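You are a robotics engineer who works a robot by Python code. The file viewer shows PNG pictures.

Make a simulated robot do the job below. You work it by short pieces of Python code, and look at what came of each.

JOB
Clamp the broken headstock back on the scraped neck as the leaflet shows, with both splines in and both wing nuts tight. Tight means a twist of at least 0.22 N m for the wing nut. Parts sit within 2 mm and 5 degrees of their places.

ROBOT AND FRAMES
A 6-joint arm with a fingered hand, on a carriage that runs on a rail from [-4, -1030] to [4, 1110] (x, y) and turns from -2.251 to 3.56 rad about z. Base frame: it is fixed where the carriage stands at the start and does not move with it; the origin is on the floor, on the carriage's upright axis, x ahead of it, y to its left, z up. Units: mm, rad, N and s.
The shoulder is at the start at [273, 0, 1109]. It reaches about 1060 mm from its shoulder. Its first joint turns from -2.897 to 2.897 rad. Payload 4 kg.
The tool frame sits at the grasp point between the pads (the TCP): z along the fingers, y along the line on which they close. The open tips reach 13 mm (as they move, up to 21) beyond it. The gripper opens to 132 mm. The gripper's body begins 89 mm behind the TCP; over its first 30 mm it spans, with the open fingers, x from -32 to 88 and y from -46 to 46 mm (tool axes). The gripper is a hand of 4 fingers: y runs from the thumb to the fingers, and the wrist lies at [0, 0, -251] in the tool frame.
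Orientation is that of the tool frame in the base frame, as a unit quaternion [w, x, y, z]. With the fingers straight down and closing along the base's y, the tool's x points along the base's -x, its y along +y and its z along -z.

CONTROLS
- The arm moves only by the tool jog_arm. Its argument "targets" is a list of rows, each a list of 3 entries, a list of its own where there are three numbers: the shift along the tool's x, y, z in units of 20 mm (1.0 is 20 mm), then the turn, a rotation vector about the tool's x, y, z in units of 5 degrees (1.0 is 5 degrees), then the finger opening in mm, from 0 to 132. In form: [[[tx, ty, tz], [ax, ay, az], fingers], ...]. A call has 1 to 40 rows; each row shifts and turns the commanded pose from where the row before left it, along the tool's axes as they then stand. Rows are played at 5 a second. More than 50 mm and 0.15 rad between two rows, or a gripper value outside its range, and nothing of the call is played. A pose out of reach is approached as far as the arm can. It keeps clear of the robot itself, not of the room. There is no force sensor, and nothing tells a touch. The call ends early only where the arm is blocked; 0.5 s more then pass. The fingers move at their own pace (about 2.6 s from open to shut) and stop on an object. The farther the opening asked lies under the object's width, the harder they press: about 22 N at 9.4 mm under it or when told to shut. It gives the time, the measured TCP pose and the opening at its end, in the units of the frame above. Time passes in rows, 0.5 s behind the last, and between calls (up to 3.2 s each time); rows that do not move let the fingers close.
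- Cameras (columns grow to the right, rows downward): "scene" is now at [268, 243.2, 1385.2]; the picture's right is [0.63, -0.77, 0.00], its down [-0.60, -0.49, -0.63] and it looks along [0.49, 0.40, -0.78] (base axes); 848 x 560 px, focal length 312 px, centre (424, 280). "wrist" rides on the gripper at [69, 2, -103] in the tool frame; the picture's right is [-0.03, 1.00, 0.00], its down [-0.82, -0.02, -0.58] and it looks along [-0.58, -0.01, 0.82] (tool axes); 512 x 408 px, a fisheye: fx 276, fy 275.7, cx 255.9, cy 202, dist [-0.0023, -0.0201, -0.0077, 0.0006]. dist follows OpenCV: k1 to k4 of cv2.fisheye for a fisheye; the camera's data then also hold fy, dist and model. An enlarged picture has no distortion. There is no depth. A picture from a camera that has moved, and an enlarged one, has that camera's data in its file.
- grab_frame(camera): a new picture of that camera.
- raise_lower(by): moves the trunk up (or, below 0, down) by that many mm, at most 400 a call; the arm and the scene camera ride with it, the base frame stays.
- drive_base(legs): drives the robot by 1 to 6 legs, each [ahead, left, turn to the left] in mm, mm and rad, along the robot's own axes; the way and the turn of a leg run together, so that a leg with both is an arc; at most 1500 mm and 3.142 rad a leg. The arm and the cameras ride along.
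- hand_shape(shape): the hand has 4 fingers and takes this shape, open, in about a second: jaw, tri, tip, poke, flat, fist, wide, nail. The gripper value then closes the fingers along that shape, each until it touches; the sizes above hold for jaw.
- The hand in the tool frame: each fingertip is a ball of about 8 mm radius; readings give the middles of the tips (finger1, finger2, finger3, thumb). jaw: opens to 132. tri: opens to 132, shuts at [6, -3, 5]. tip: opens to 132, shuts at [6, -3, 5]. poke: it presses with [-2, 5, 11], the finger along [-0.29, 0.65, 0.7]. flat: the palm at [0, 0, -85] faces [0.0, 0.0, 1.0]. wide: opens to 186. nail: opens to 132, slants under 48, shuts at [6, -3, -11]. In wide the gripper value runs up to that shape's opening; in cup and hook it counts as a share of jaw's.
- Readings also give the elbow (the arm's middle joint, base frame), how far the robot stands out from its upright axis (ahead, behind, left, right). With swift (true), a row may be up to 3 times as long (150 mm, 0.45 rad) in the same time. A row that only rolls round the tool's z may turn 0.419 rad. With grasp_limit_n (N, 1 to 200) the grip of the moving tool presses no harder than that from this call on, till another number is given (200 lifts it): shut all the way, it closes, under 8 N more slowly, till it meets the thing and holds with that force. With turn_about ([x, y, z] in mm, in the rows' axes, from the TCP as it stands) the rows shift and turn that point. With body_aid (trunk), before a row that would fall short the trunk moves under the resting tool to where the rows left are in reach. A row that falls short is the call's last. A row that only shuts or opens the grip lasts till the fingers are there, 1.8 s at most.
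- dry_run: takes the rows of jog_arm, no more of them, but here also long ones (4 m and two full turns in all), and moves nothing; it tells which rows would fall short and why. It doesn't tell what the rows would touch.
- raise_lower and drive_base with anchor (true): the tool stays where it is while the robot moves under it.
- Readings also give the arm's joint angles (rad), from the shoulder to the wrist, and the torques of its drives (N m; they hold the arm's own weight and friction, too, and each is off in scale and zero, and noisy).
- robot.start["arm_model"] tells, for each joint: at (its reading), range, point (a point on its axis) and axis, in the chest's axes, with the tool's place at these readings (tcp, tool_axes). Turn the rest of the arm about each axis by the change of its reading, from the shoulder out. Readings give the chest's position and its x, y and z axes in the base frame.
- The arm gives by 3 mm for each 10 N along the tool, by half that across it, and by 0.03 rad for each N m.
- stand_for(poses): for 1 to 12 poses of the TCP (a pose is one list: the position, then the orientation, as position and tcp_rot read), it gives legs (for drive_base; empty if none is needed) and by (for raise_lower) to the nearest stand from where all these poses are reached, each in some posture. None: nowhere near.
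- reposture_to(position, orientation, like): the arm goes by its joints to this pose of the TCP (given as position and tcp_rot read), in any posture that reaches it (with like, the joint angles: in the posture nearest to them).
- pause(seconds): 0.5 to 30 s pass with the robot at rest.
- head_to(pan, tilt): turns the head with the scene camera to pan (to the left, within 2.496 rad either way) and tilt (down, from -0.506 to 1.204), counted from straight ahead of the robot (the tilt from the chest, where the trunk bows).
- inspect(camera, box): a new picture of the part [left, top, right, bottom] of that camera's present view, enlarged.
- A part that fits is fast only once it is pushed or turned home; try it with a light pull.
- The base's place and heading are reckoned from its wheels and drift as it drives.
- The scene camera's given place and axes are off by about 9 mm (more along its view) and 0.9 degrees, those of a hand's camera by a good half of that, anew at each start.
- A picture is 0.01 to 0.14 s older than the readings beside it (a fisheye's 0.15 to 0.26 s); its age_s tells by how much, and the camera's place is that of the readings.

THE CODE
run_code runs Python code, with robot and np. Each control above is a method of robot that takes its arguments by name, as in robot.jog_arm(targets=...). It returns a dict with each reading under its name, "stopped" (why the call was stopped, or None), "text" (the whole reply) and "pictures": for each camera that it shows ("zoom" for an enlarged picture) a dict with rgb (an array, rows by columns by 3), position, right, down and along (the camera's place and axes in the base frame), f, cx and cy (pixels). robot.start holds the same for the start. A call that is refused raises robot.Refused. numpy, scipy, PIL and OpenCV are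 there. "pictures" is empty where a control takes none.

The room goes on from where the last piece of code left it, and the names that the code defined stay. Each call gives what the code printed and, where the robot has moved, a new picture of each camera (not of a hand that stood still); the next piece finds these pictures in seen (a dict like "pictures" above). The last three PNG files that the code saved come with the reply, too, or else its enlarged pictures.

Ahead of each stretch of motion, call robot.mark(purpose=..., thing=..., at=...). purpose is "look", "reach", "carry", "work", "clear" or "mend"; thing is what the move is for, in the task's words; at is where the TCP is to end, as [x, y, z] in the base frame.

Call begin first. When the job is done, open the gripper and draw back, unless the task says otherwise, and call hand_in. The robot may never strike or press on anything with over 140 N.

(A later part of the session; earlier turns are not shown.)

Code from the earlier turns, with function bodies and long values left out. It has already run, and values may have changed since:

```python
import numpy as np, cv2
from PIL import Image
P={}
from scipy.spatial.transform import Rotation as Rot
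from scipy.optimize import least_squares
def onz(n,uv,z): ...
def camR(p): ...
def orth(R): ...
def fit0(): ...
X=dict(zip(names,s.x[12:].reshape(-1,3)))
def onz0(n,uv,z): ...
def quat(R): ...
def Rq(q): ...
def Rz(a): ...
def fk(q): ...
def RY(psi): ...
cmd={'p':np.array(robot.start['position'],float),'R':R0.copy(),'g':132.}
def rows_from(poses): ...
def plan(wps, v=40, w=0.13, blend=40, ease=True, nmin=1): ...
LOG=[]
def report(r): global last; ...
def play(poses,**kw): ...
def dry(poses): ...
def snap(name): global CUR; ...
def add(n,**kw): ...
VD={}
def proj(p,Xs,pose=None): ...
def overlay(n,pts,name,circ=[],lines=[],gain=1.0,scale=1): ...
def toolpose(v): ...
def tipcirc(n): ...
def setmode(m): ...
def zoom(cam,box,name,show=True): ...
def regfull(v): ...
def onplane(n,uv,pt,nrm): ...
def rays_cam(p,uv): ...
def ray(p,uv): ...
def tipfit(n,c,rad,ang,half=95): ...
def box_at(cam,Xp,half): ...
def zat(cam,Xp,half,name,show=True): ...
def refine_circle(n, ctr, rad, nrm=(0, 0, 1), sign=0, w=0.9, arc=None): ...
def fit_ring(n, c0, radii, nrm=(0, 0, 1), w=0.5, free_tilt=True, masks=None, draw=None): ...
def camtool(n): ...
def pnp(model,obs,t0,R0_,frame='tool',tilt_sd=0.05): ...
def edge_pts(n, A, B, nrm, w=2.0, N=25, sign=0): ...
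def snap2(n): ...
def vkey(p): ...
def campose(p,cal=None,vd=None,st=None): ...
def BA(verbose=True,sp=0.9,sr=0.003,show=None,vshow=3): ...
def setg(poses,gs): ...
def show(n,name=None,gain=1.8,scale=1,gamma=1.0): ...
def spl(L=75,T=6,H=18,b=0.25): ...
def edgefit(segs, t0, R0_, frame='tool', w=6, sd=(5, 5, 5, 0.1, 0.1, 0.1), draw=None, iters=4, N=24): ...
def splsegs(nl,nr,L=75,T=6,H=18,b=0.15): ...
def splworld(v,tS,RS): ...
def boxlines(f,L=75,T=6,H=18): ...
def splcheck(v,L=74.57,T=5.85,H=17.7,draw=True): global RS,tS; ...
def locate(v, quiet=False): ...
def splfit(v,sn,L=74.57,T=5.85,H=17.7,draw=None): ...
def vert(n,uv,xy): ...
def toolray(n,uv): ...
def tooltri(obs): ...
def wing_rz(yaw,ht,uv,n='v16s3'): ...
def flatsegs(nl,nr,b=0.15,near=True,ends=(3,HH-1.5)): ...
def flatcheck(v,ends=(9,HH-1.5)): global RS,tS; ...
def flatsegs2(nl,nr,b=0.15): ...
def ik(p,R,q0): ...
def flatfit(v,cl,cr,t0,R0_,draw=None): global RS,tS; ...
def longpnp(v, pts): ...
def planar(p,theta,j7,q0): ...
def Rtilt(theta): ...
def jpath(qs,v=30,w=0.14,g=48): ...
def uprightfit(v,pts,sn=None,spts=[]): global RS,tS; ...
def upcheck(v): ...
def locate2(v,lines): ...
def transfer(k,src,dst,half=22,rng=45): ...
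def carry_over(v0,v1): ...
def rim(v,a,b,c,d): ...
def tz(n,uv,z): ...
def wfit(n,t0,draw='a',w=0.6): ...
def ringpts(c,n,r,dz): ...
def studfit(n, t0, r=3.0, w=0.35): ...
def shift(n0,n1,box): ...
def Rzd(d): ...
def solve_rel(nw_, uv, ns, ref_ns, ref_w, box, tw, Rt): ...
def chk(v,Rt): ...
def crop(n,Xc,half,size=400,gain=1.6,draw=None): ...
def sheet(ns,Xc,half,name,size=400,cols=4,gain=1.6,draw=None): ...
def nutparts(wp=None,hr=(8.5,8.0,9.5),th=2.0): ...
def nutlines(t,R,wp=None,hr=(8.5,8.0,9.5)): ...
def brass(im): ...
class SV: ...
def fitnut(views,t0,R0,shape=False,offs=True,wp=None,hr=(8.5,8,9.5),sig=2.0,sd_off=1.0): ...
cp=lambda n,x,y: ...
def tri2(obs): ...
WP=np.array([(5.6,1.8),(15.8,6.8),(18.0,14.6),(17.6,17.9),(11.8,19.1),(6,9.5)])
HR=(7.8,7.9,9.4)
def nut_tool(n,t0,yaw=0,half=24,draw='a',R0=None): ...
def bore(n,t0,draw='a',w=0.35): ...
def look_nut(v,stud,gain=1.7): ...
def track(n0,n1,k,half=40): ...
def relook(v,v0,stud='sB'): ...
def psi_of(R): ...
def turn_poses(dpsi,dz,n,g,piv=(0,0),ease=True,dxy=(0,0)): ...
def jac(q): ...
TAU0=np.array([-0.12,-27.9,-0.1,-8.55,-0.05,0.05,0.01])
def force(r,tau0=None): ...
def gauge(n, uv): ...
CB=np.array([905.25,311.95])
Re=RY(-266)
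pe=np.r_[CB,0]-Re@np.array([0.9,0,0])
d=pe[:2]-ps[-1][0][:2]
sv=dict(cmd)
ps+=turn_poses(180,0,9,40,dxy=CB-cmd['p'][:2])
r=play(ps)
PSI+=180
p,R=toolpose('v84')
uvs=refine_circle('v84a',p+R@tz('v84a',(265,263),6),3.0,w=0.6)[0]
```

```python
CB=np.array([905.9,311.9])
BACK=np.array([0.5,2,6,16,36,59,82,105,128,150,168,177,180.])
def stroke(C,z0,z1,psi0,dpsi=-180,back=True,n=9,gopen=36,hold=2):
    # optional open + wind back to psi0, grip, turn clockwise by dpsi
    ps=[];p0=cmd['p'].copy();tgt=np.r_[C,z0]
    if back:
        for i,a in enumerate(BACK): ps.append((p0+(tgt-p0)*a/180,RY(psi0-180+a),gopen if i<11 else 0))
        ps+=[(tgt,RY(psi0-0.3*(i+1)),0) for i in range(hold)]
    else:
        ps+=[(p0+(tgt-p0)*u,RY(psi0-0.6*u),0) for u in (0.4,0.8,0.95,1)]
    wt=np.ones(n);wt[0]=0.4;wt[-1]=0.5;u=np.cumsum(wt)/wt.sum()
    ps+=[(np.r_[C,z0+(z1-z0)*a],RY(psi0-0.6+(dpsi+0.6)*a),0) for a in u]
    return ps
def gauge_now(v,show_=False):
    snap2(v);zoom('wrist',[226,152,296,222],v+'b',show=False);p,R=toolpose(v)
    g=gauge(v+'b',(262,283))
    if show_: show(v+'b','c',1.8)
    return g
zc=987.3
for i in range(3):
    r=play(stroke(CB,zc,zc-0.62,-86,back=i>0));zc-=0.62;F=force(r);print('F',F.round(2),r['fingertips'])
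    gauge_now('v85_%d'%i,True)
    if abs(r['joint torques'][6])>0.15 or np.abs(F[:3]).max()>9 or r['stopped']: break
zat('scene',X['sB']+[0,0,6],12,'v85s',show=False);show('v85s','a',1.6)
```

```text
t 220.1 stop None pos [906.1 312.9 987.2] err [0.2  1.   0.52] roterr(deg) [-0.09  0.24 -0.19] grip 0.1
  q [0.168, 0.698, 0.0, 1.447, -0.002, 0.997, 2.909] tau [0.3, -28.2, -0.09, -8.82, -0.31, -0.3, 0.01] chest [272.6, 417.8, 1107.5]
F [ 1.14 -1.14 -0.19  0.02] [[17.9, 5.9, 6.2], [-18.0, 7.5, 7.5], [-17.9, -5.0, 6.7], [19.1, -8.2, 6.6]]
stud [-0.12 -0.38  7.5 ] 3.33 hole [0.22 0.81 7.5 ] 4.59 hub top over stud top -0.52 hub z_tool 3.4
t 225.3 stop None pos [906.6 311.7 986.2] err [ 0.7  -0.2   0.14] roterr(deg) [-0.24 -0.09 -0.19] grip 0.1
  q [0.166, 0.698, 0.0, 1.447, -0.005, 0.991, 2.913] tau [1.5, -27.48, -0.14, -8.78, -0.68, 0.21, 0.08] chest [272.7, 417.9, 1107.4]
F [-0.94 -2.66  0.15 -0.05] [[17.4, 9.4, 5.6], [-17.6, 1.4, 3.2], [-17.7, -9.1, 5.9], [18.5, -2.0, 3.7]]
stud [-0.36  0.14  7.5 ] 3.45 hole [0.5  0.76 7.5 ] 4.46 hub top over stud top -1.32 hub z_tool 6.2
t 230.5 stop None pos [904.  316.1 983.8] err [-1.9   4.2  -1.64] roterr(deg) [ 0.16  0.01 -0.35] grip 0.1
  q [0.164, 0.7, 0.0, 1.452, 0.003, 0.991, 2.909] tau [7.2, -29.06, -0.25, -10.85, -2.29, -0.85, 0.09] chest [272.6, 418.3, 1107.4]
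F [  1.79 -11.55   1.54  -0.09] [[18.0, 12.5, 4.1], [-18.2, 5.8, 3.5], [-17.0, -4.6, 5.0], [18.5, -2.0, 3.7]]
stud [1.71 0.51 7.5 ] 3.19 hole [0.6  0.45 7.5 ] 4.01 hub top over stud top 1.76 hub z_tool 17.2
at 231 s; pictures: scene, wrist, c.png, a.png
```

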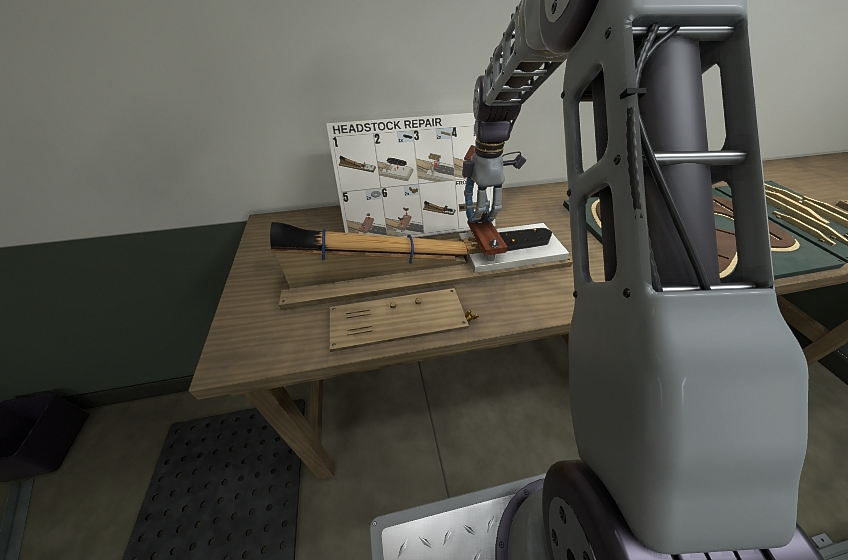

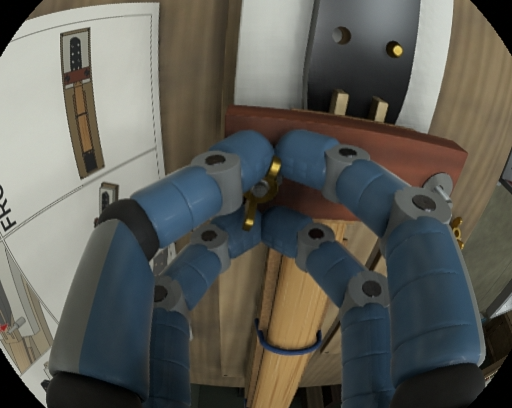

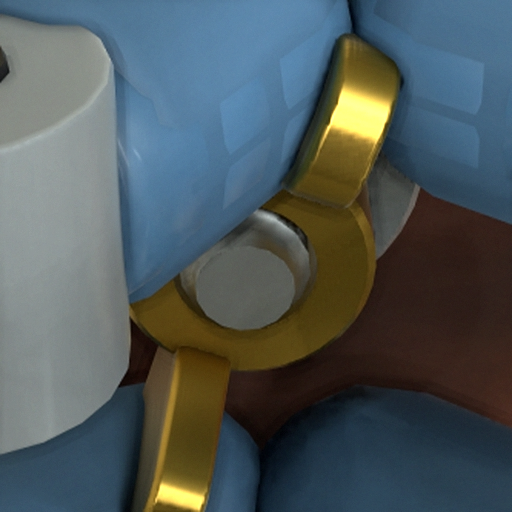

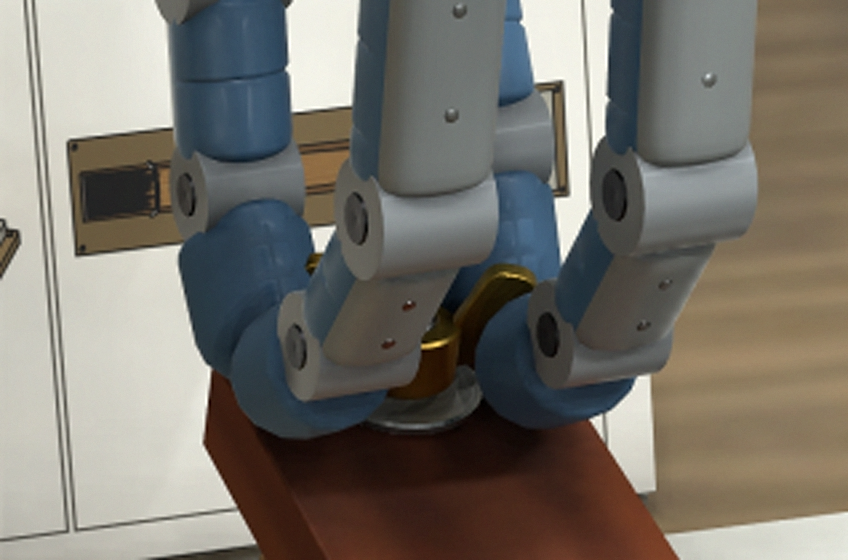

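```python
ims=[np.clip(P[n]['rgb']*1.8,0,255).astype(np.uint8) for n in ['v83b','v85_0b','v85_1b','v85_2b']]
Image.fromarray(np.vstack([np.hstack(ims[:2]),np.hstack(ims[2:])])).save('a.png')
zoom('wrist',[196,128,326,258],'v85a',show=False);show('v85a','b',1.8,2)
```

```text
at 231 s; pictures: a.png, b.png
```

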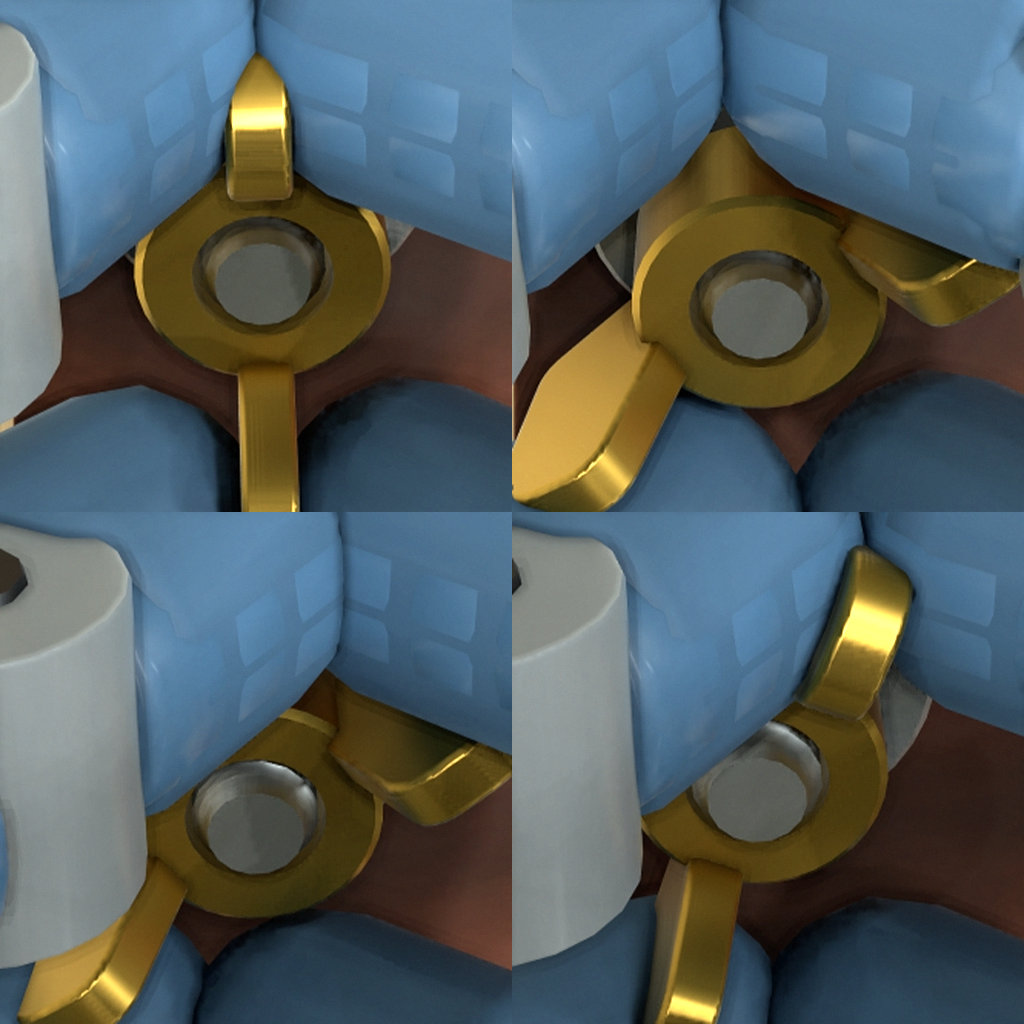

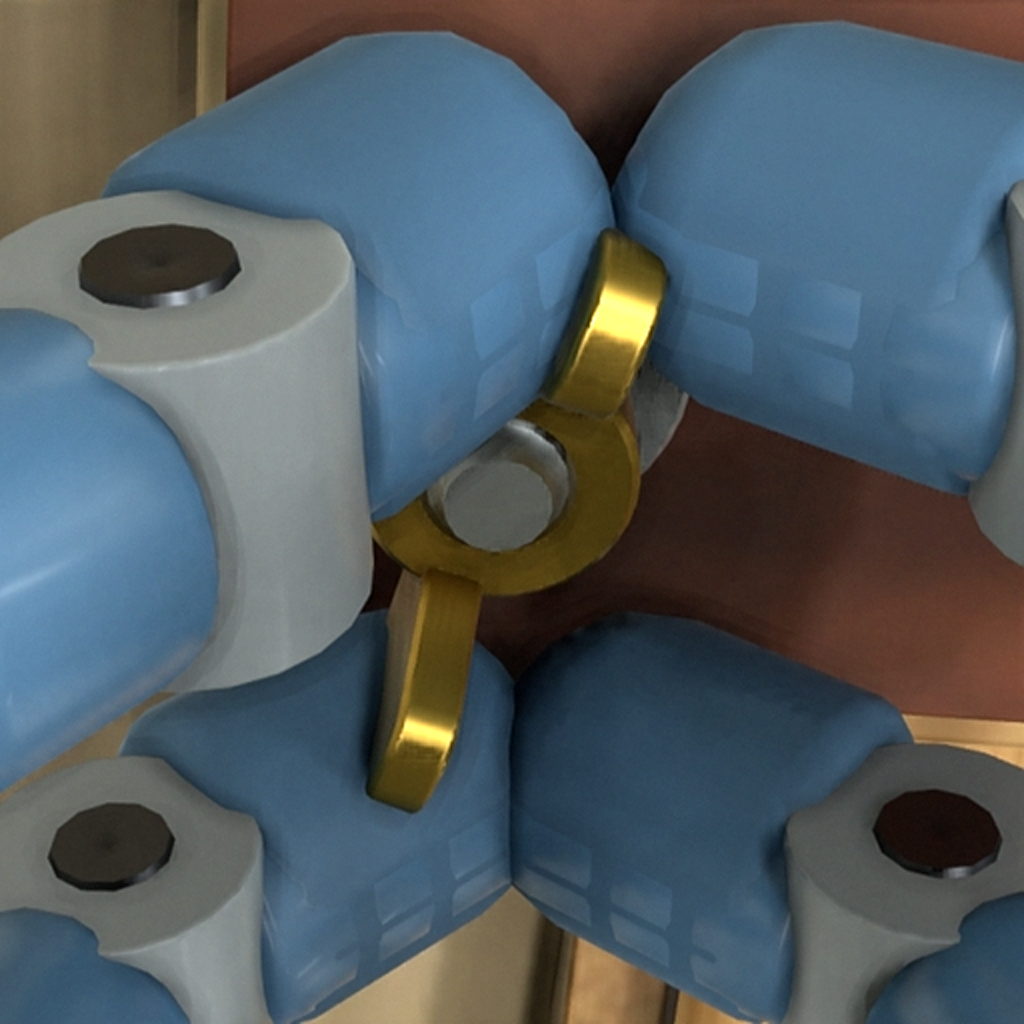

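```python
GP=36.;BP=np.array([18.,8+GP/2]);CB=np.array([905.6,311.9])
def rot2(d): a=np.radians(d);return np.array([[np.cos(a),-np.sin(a)],[np.sin(a),np.cos(a)]])
def post_pose(C,alpha,psi,z,rn=(9.6,13.5),B=None):
    B=BP if B is None else B;beta=psi+90-alpha;A=B-rot2(beta)@np.array(rn);R=RY(psi)
    return (np.r_[C,z]-R@np.r_[A,0],R,GP)
robot.mark(purpose='mend',thing='wing nut',at=list(post_pose(CB,92,-18,988.3)[0]))
ps=[(cmd['p'],cmd['R'],GP)]
u=np.cumsum([0.4]+[1]*10+[0.5]);u/=u[-1];p0=cmd['p'].copy()
ps+=[(p0+(np.r_[CB,988.3]-p0)*min(1,2*a),RY(-266+248*a),GP) for a in u]
r=play(ps);print(force(r).round(2))
snap2('v86');zoom('wrist',[196,128,326,258],'v86a',show=False);zoom('wrist',[226,145,296,215],'v86b',show=False);zat('scene',X['sB']+[0,0,0],12,'v86s',show=False)
show('v86a','c',1.8);show('v86b','b',1.8,2);show('v86s','a',1.6)
```

```text
t 234.8 stop None pos [906.9 310.8 988.7] err [ 1.3 -1.1  0.4] roterr(deg) [-0.13 -0.1   0.17] grip 36.4
  q [0.168, 0.696, 0.0, 1.447, -0.002, 0.995, -1.424] tau [-0.19, -27.64, -0.08, -8.88, -0.05, 0.15, 0.03] chest [272.7, 417.8, 1107.4]
[-0.26  0.09  0.29 -0.01]
at 235 s; pictures: scene, wrist, c.png, b.png, a.png
```

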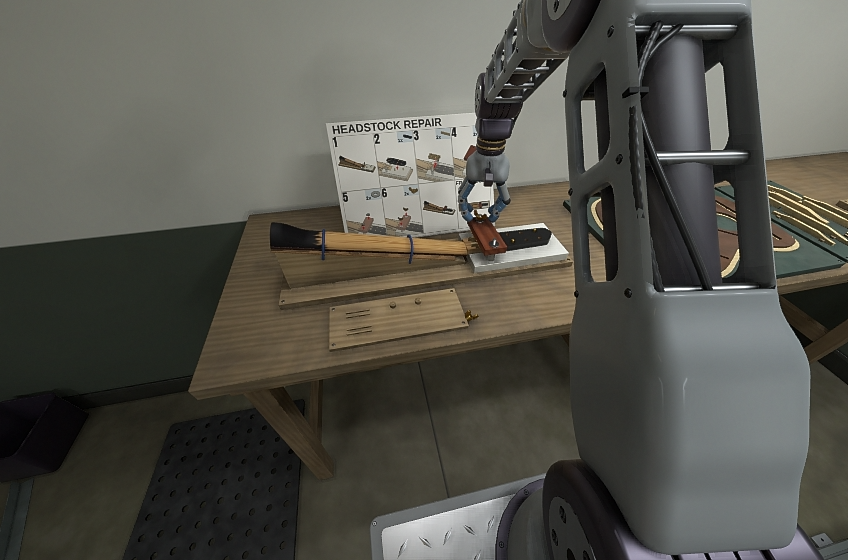

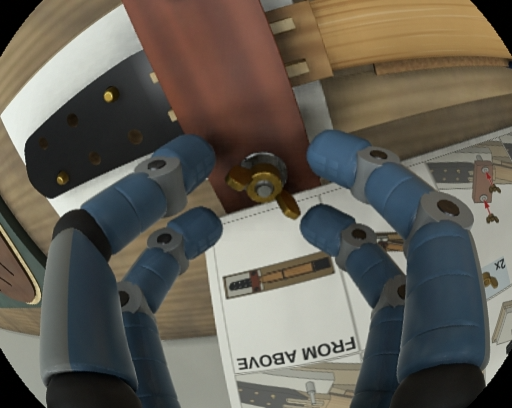

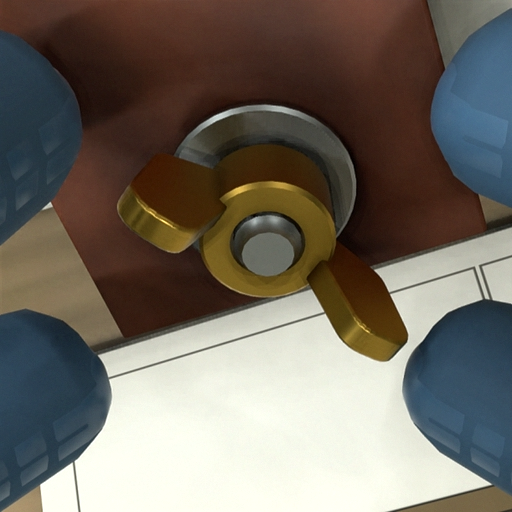

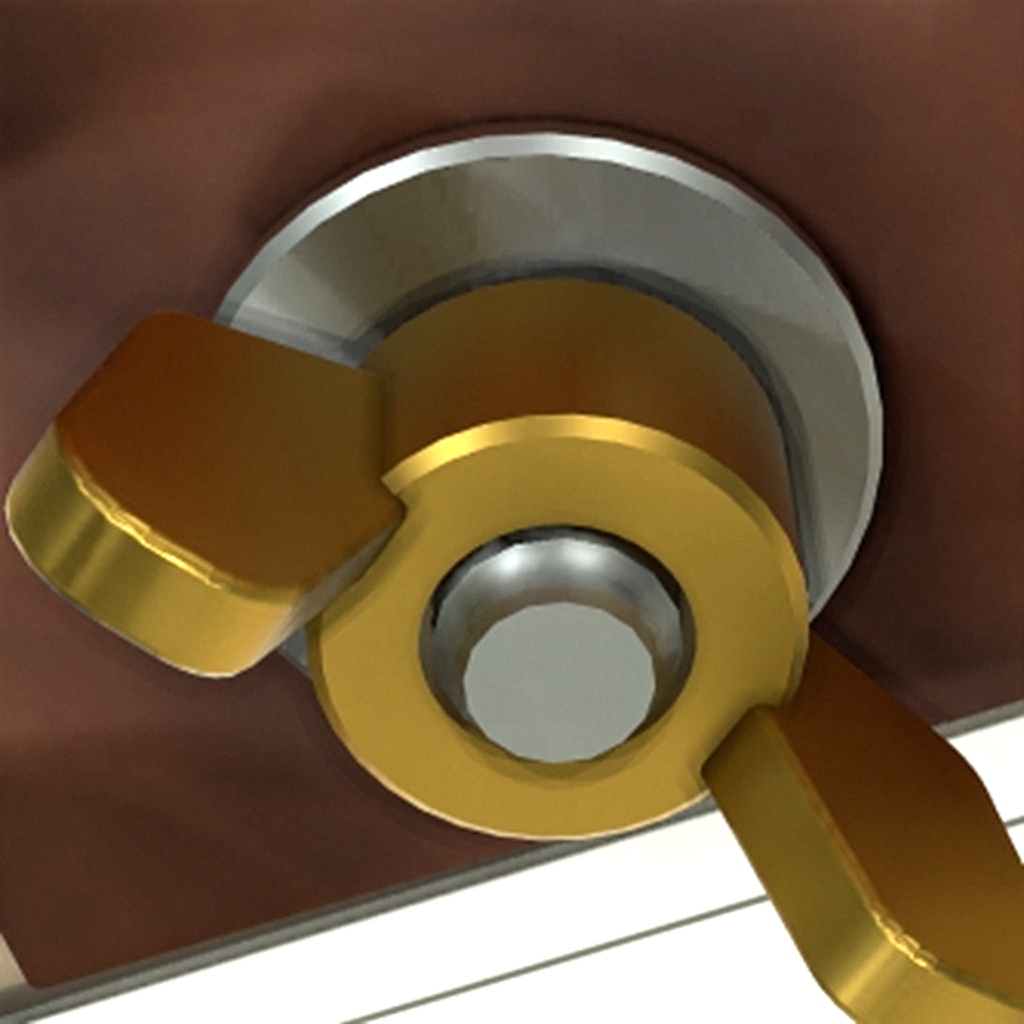

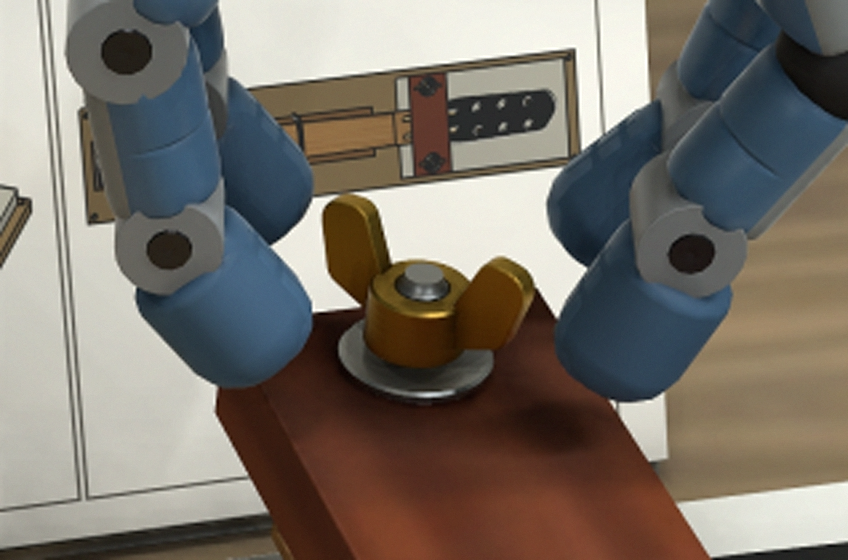

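```python
def nut_state(v,nw,ns,uv_stud,uv_hole,stud,yaw0,zst=None,draw=True):
    p,R=toolpose(v);zs=p[2]-X[stud][2]
    us=refine_circle(nw,p+R@tz(nw,uv_stud,zs),3.0,w=0.35)[0]
    ts=tz(nw,us,zs);print('stud in tool',ts.round(2),'-> base offset',(R@np.r_[ts[:2],0])[:2].round(2))
    VD[v]=VD.get(v,np.zeros(6))+np.r_[X[stud]-(p+R@ts),0,0,0];p,R=toolpose(v)
    uh=refine_circle(nw,vert(nw,uv_hole,X[stud][:2]),4.4,w=0.35)[0];h=vert(nw,uh,X[stud][:2]);print('hub top - stud top',(h-X[stud]).round(2))
    return h
h=nut_state('v86','v86b','v86s',(280,341),(279,322),'sB',36)
c0=np.r_[X['sB'][:2],967.2]
def mk(j,uv): return True
uw,rw,cw_=refine_circle('v86b',c0,11.62,w=0.5);print('wrist washer',cw_,rw)
us,rs,cs=refine_circle('v86s',c0,11.8,w=0.7);print('scene washer',cs,rs)
ust=refine_circle('v86s',X['sB'],3,w=0.7);uh=refine_circle('v86s',h,4.4,w=0.7);print('scene stud',ust[2],ust[1],'hole',uh[2],uh[1])
VN=[SV('v86a',h,half=24,size=300),SV('v86s',h,half=24,size=300)]
tn,Rn,_,_=fitnut(VN,h-[0,0,9.4],Rzd(36),wp=WP,hr=HR,sig=1.5,sd_off=0.3);print(np.degrees(np.arctan2(Rn[1,0],Rn[0,0])))
overlay('v86b',[],'b',[(cw_,11.62),(h,4.4),(X['sB'],3),(h-[0,0,9.5],7.5)],gain=1.8,scale=2);overlay('v86s',[],'a',[(cs,11.62),(uh[2],4.4),(ust[2],3),(uh[2]-[0,0,9.5],7.6)],gain=1.8,scale=2)
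```

```text
stud in tool [-0.73  1.89  8.26] -> base offset [1.28 1.58]
hub top - stud top [-0.   -0.   -2.31]
wrist washer [905.76 311.73 967.2 ] 11.693833156945477
scene washer [904.99 311.63 967.2 ] 11.91206428046911
scene stud [907.05 311.31 980.44] 3.0084594484713847 hole [907.05 311.22 978.13] 4.39926441458912
cost 4268.2 t [905.75 311.75 969.07] axis [-0.  0.  1.] wing [ 0.79  0.61 -0.  ] offs [0.1 0.1 0.1 0.1]
37.74413859548299
at 235 s; pictures: b.png, a.png
```

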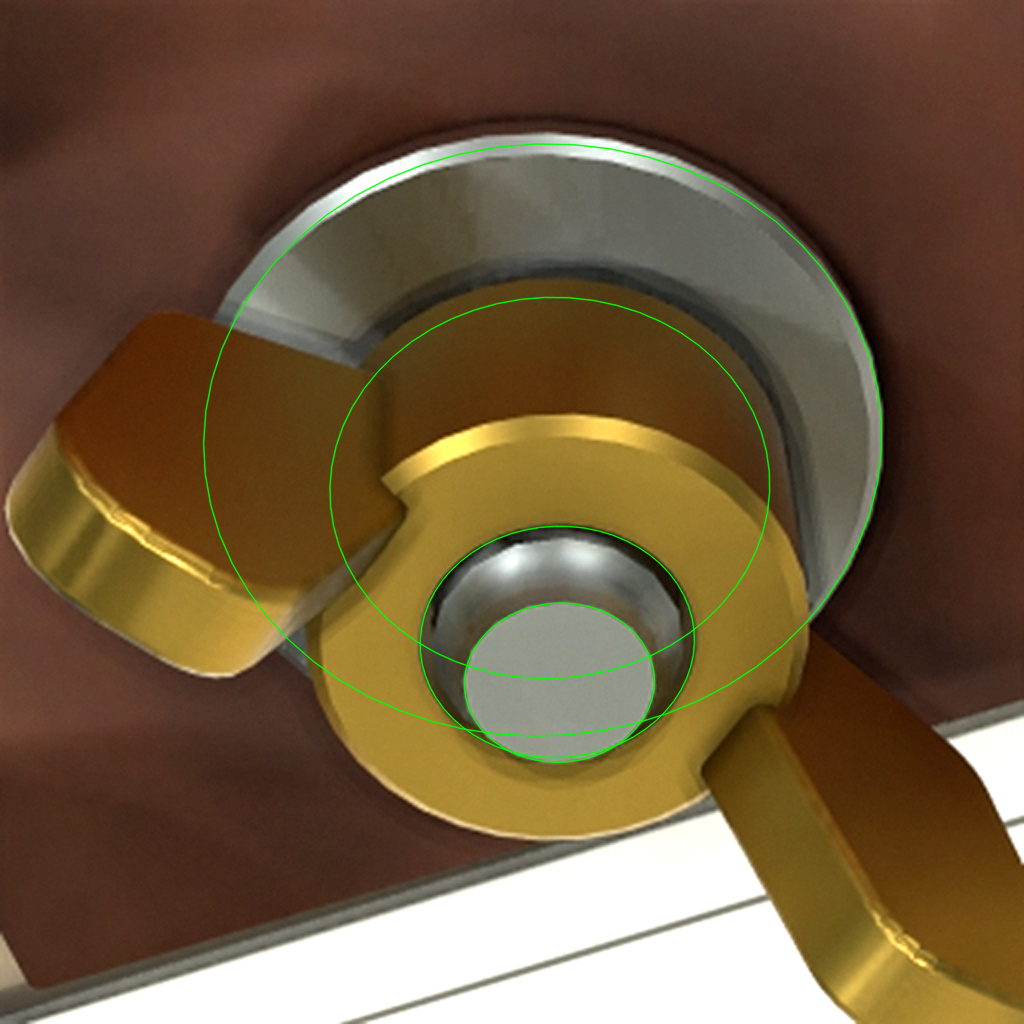

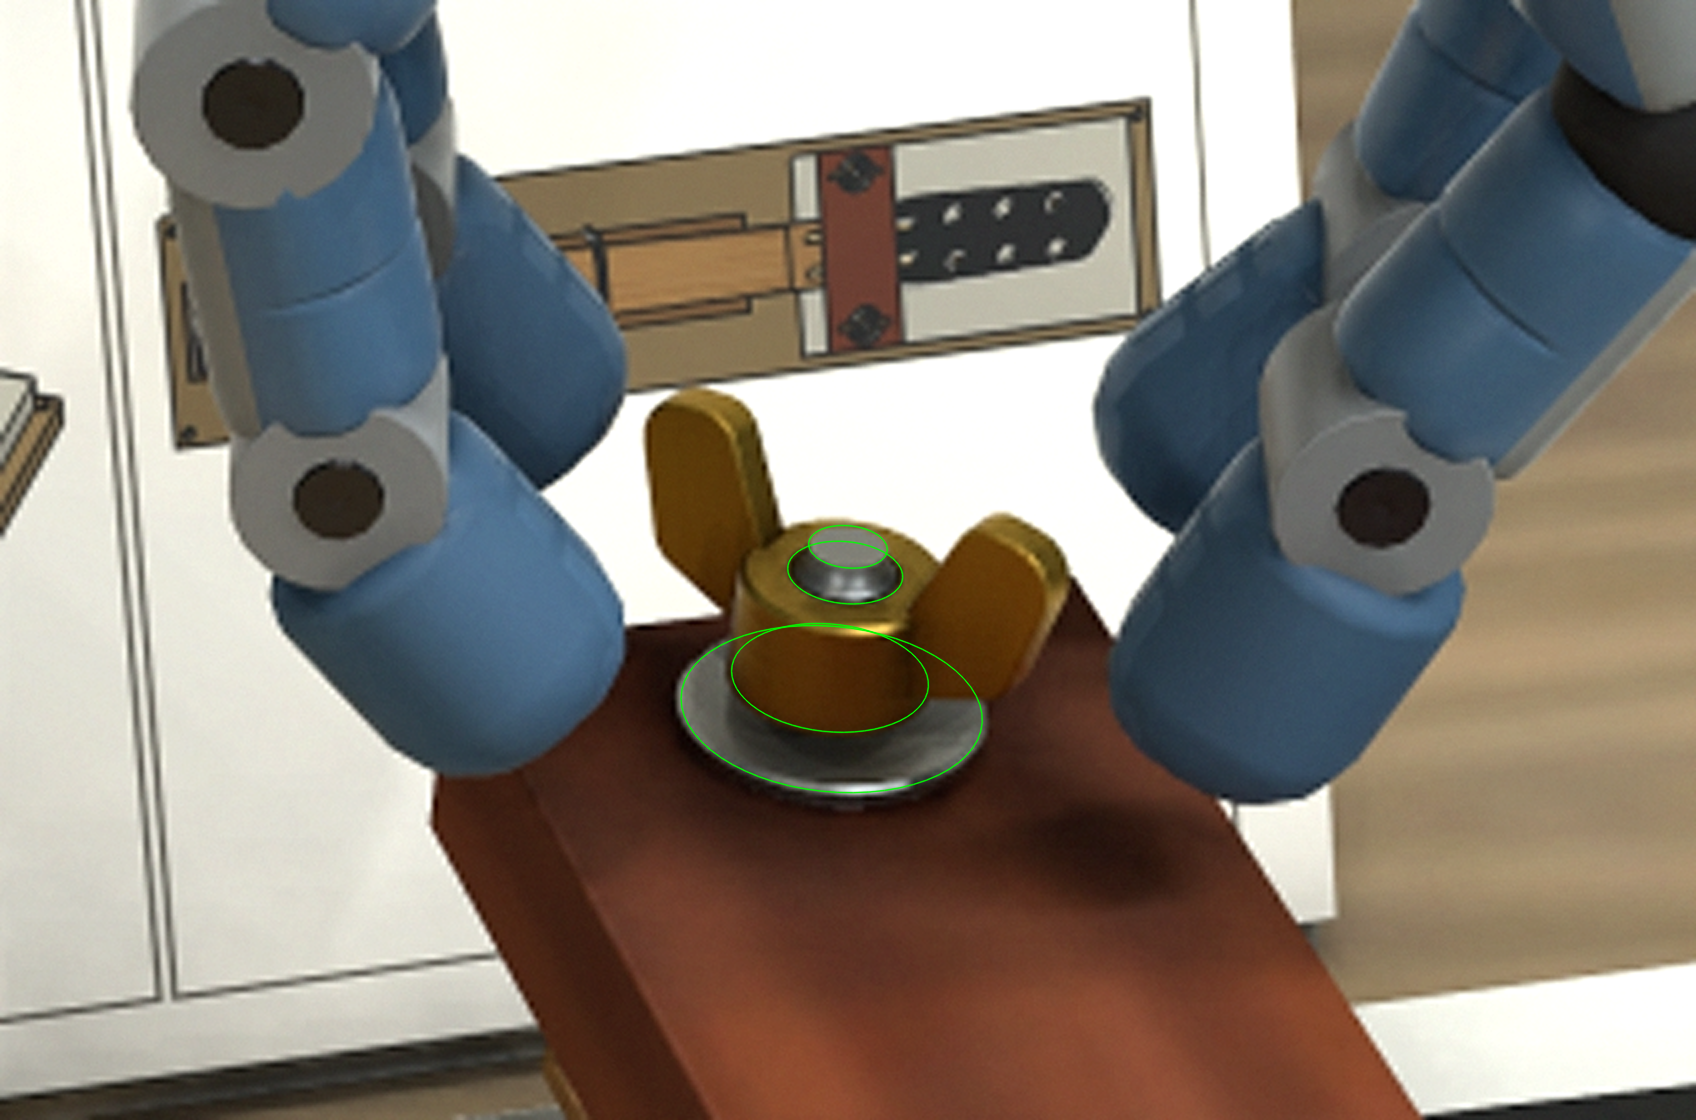

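```python
def anchor(v,nw,uv_stud,stud):
    p,R=toolpose(v);zs=p[2]-X[stud][2];us=refine_circle(nw,p+R@tz(nw,uv_stud,zs),3.0,w=0.35)[0];ts=tz(nw,us,zs)
    VD[v]=VD.get(v,np.zeros(6))+np.r_[X[stud]-(p+R@ts),0,0,0]
anchor('v84','v84b',(274,344),'sB');anchor('v50','v50a',(241,307),'sB')
pts={'v86b':np.array([(545,153),(400,180),(300,252),(250,305),(690,175),(800,262),(855,350),(868,430),(850,540),(815,595)])/2,
     'v84b':np.array([(430,180),(330,232),(240,320),(203,430),(215,540),(265,625),(640,168),(760,222),(845,320),(872,440),(850,550),(815,605)])/2}
def f(x):
    r=[]
    for n,Q in pts.items():
        for q in Q: w_=onz(n,q,x[2]);r.append(np.hypot(*(w_[:2]-x[:2]))-x[3])
    return r
s=least_squares(f,[906.5,311.7,967,11.6]);print(s.x,np.round(s.fun,2),np.sqrt(np.diag(np.linalg.inv(s.jac.T@s.jac)))*0.05)
show('v50a','a',2.2,2)
```

```text
[906.58 311.32 965.82  11.5 ] [ 0.06  0.09 -0.15 -0.    0.31  0.02  0.06 -0.04  0.05 -0.08 -0.23 -0.29 -0.05 -0.01  0.07  0.06  0.02  0.11  0.09 -0.04  0.01 -0.06] [0.02 0.02 0.05 0.01]
at 235 s; pictures: a.png
```

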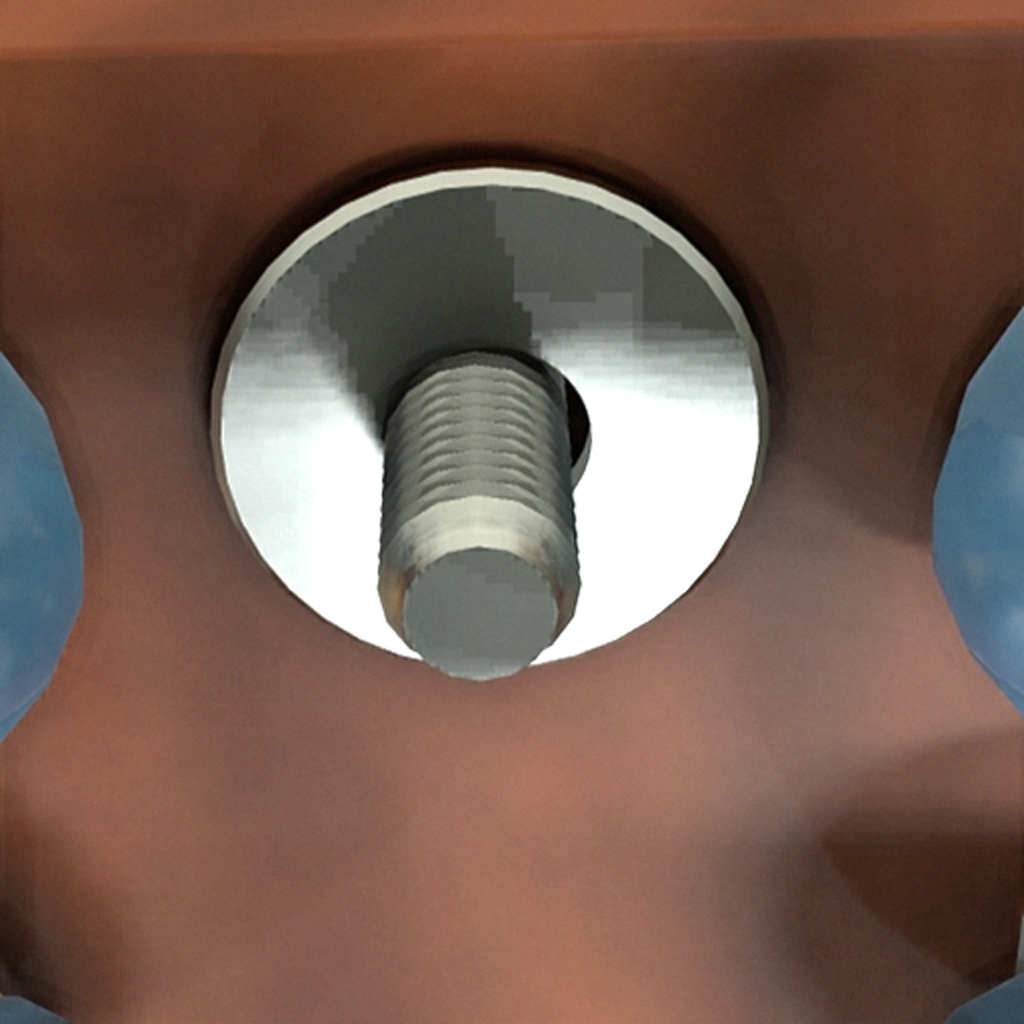

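```python
def Ryd(d): return Rot.from_euler('y',d,degrees=True).as_matrix()
BALL=np.array([18.,26.,5.])
def ball_pose(b,R): return (np.array(b,float)-R@BALL,R,GP)
def circ(C,th,rho,z,R):
    lean=R@np.array([0,np.sin(np.radians(35)),-np.cos(np.radians(35))]);l=lean[:2]/np.linalg.norm(lean[:2])
    return np.r_[C-1.0*l+rho*np.array([np.cos(np.radians(th)),np.sin(np.radians(th))]),z]
CB=np.array([906.2,312.3]);RT=RY(-18)@Ryd(-33);print(RT)
b0=cmd['p']+cmd['R']@BALL;print(b0)
zb=968.6+14.6+0.3
ps=[ball_pose(b0+[0,0,0],RY(-18)@Ryd(-33*u)) for u in (0.1,0.33,0.58,0.82,1)]
ps+=[ball_pose(circ(CB,th,rho,zb,RT),RT) for th,rho in ((104,27),(96,21),(82,18.4),(60,18.2))]
ps+=[ball_pose(circ(CB,60-30*i,18.2,zb-0.104*i,RT),RT) for i in range(1,12)]+[ball_pose(circ(CB,-285,17.8,zb-1.25,RT),RT)]
dry(ps)
# clearance of the other tips to the nut's swept drum
for nm,t in (('f2',(-18,26,5)),('f3',(-18,-26,5)),('th',(18,-26,5))):
    Q=np.array([p+R@np.array(t) for p,R,g in ps]);rr=np.linalg.norm(Q[:,:2]-CB,axis=1);dz=Q[:,2]-(968.6+19.1)
    print(nm,np.round(np.hypot(np.maximum(rr-18.3,0),np.maximum(dz,0))-8,0))
print([np.round(p+R@np.array([88,0,-89.])) for p,R,g in ps[8::4]])
```

```text
[[-0.8   0.31  0.52]
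 [ 0.26  0.95 -0.17]
 [-0.54  0.   -0.84]]
[896.52 342.19 983.3 ]
21 rows: every row is in reach
fingertips at the last pose, as now bent (base frame): [[912.0, 328.0, 982.0], [940.0, 318.0, 1001.0], [924.0, 269.0, 1001.0], [895.0, 278.0, 982.0]]
f2 [ 5.  4.  6.  8. 10. 10. 11. 13. 17. 23. 26. 26. 24. 19. 13.  8.  7.  6.  7. 11. 13.]
f3 [ 6.  5.  7.  9. 11. 14. 19. 22. 27. 35. 43. 50. 54. 54. 51. 45. 36. 27. 22. 21. 23.]
th [ 6.  6.  6.  6.  6.  7.  8.  8.  9. 15. 24. 33. 40. 44. 44. 41. 34. 26. 16. 10.  9.]
[array([ 803.,  336., 1024.]), array([ 803.,  305., 1024.]), array([ 776.,  321., 1023.]), array([ 799.,  338., 1023.])]
at 235 s; pictures: scene, wrist
```

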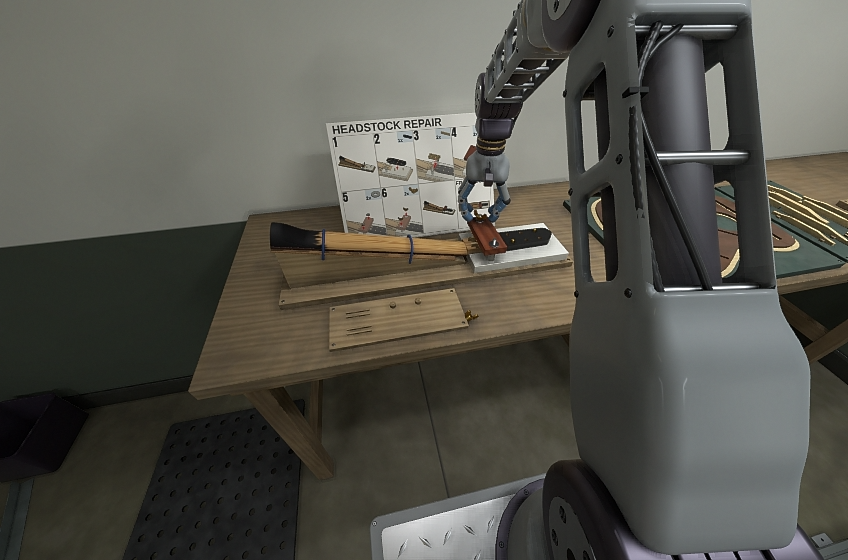

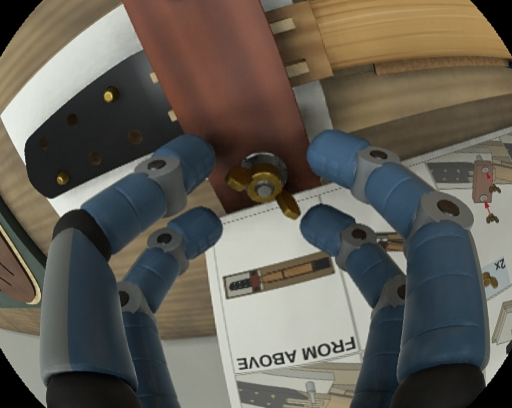

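```python
robot.mark(purpose='work',thing='wing nut',at=list(ball_pose(circ(CB,-285,17.8,zb-2.5,RT),RT)[0]))
ps=[ball_pose(b0+[0,0,0.2*u],RY(-18)@Ryd(-33*u)) for u in (0.06,0.2,0.38,0.57,0.76,0.92,1)]
ps+=[ball_pose(circ(CB,th,rho,zb,RT),RT) for th,rho in ((105,28),(99,22.5),(90,19),(82,18))]
r=play(ps);print(force(r).round(2));TAUT=np.array(r['joint torques'])
snap2('v87');zoom('wrist',[236,85,366,215],'v87a',show=False);zat('scene',X['sB']+[0,0,0],12,'v87s',show=False)
show('v87a','b',1.8,2);show('v87s','a',1.6)
```

```text
t 237.6 stop None pos [913.6 300.6 997.1] err [ 0.82 -0.03 -0.4 ] roterr(deg) [-0.   -0.31  0.01] grip 36.4
  q [0.148, 0.494, 0.0, 1.929, -0.546, 0.169, -0.89] tau [-0.37, -23.01, -0.16, -7.88, -0.07, -0.38, 0.01] chest [272.6, 417.8, 1107.4]
[ 7.03 -0.84 -8.96  0.01]
at 238 s; pictures: scene, wrist, b.png, a.png
```

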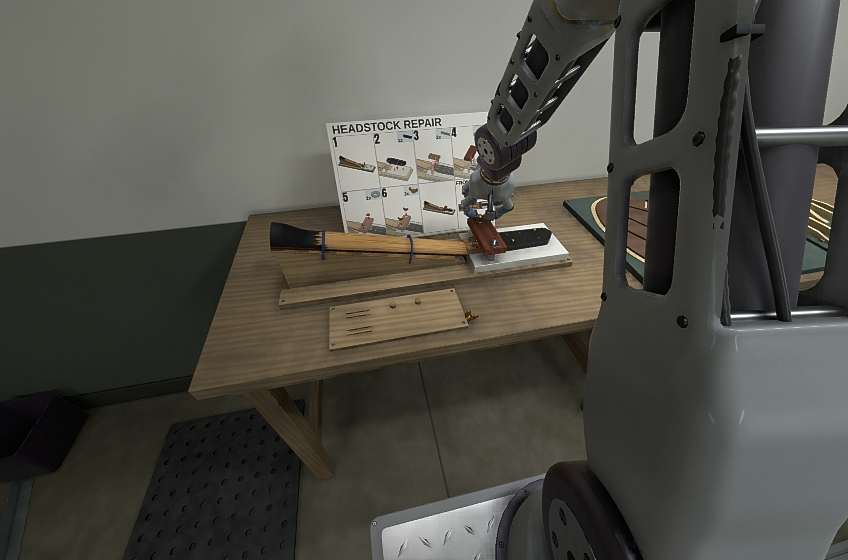

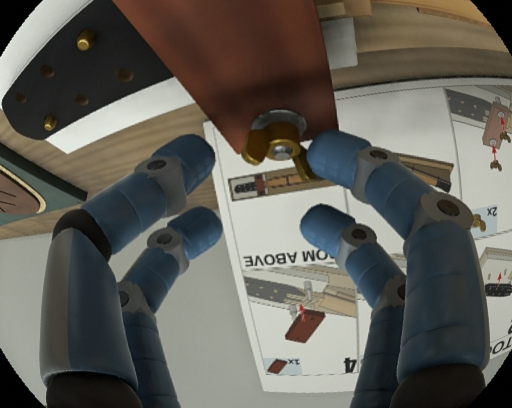

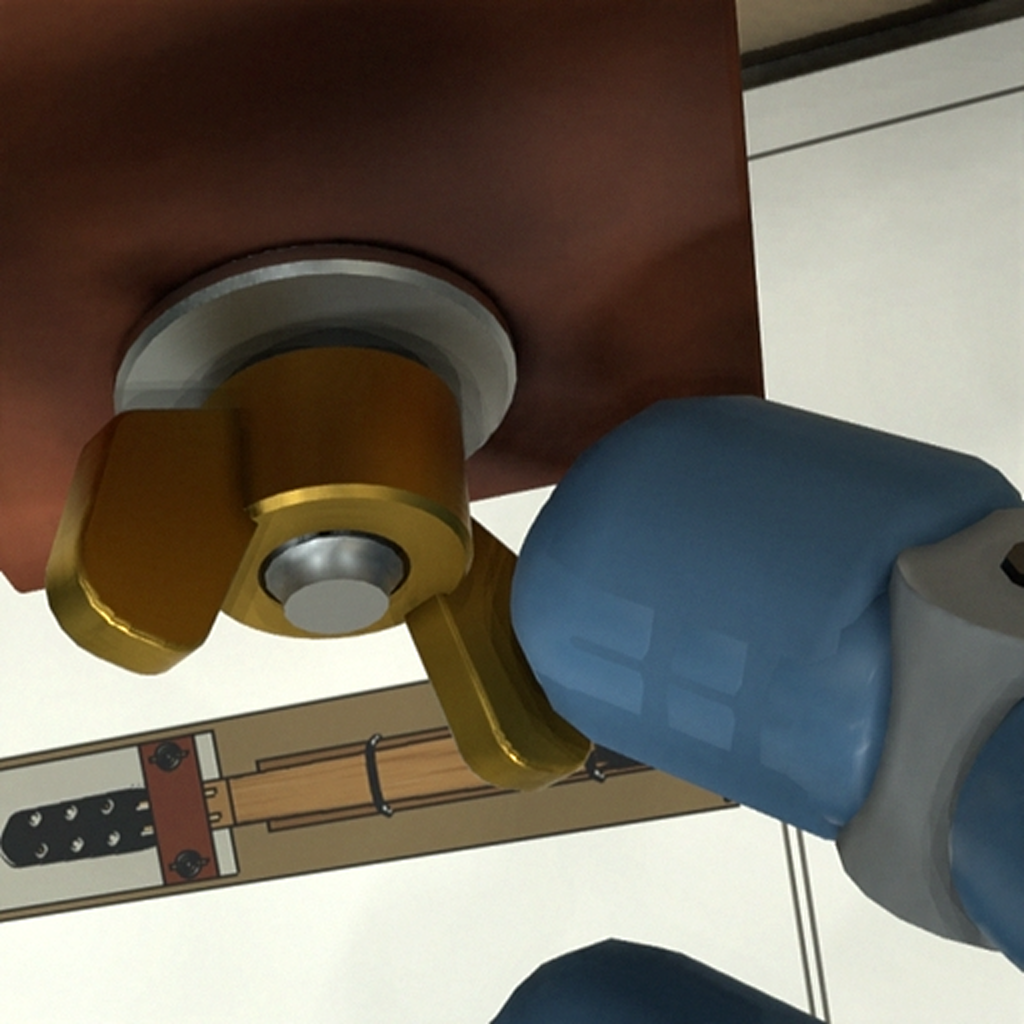

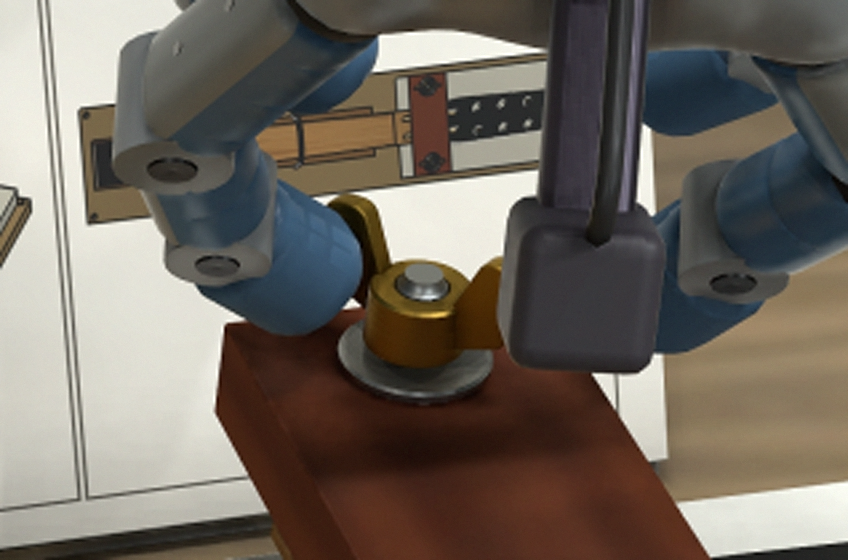

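```python
CB=np.array([906.5,312.0]);TH=82.
def spin(C,th0,dth,z0,R,rho=18.2,step=30.,pitch=1.25):
    n=int(np.ceil(abs(dth)/step))+1;wt=np.ones(n);wt[0]=wt[-1]=0.5;u=np.cumsum(wt)/wt.sum()
    return [ball_pose(circ(C,th0+dth*a,rho if i<n-1 else rho-0.7,z0+pitch*dth*a/360,R),R) for i,a in enumerate(u)]
r=play(spin(CB,TH,-360,zb,RT));TH-=360;zb-=1.25;print(force(r,TAUT).round(2),r['fingertips'])
snap2('v88');zoom('wrist',[236,85,366,215],'v88a',show=False);zat('scene',X['sB']+[0,0,0],12,'v88s',show=False)
show('v88a','b',1.8,2);show('v88s','a',1.6)
```

```text
t 240.6 stop None pos [909.2 297.8 998.6] err [-3.81 -2.04  2.35] roterr(deg) [0.24 0.02 0.18] grip 35.7
  q [0.154, 0.489, 0.0, 1.934, -0.504, 0.173, -0.939] tau [-1.97, -19.82, -0.24, -9.64, 0.01, -1.86, 0.1] chest [272.1, 417.7, 1107.6]
[10.46  0.76 -6.86 -0.1 ] [[17.5, 20.3, 3.6], [-17.4, 25.3, 5.1], [-17.4, -25.5, 4.8], [17.7, -26.0, 5.0]]
at 241 s; pictures: scene, wrist, b.png, a.png
```

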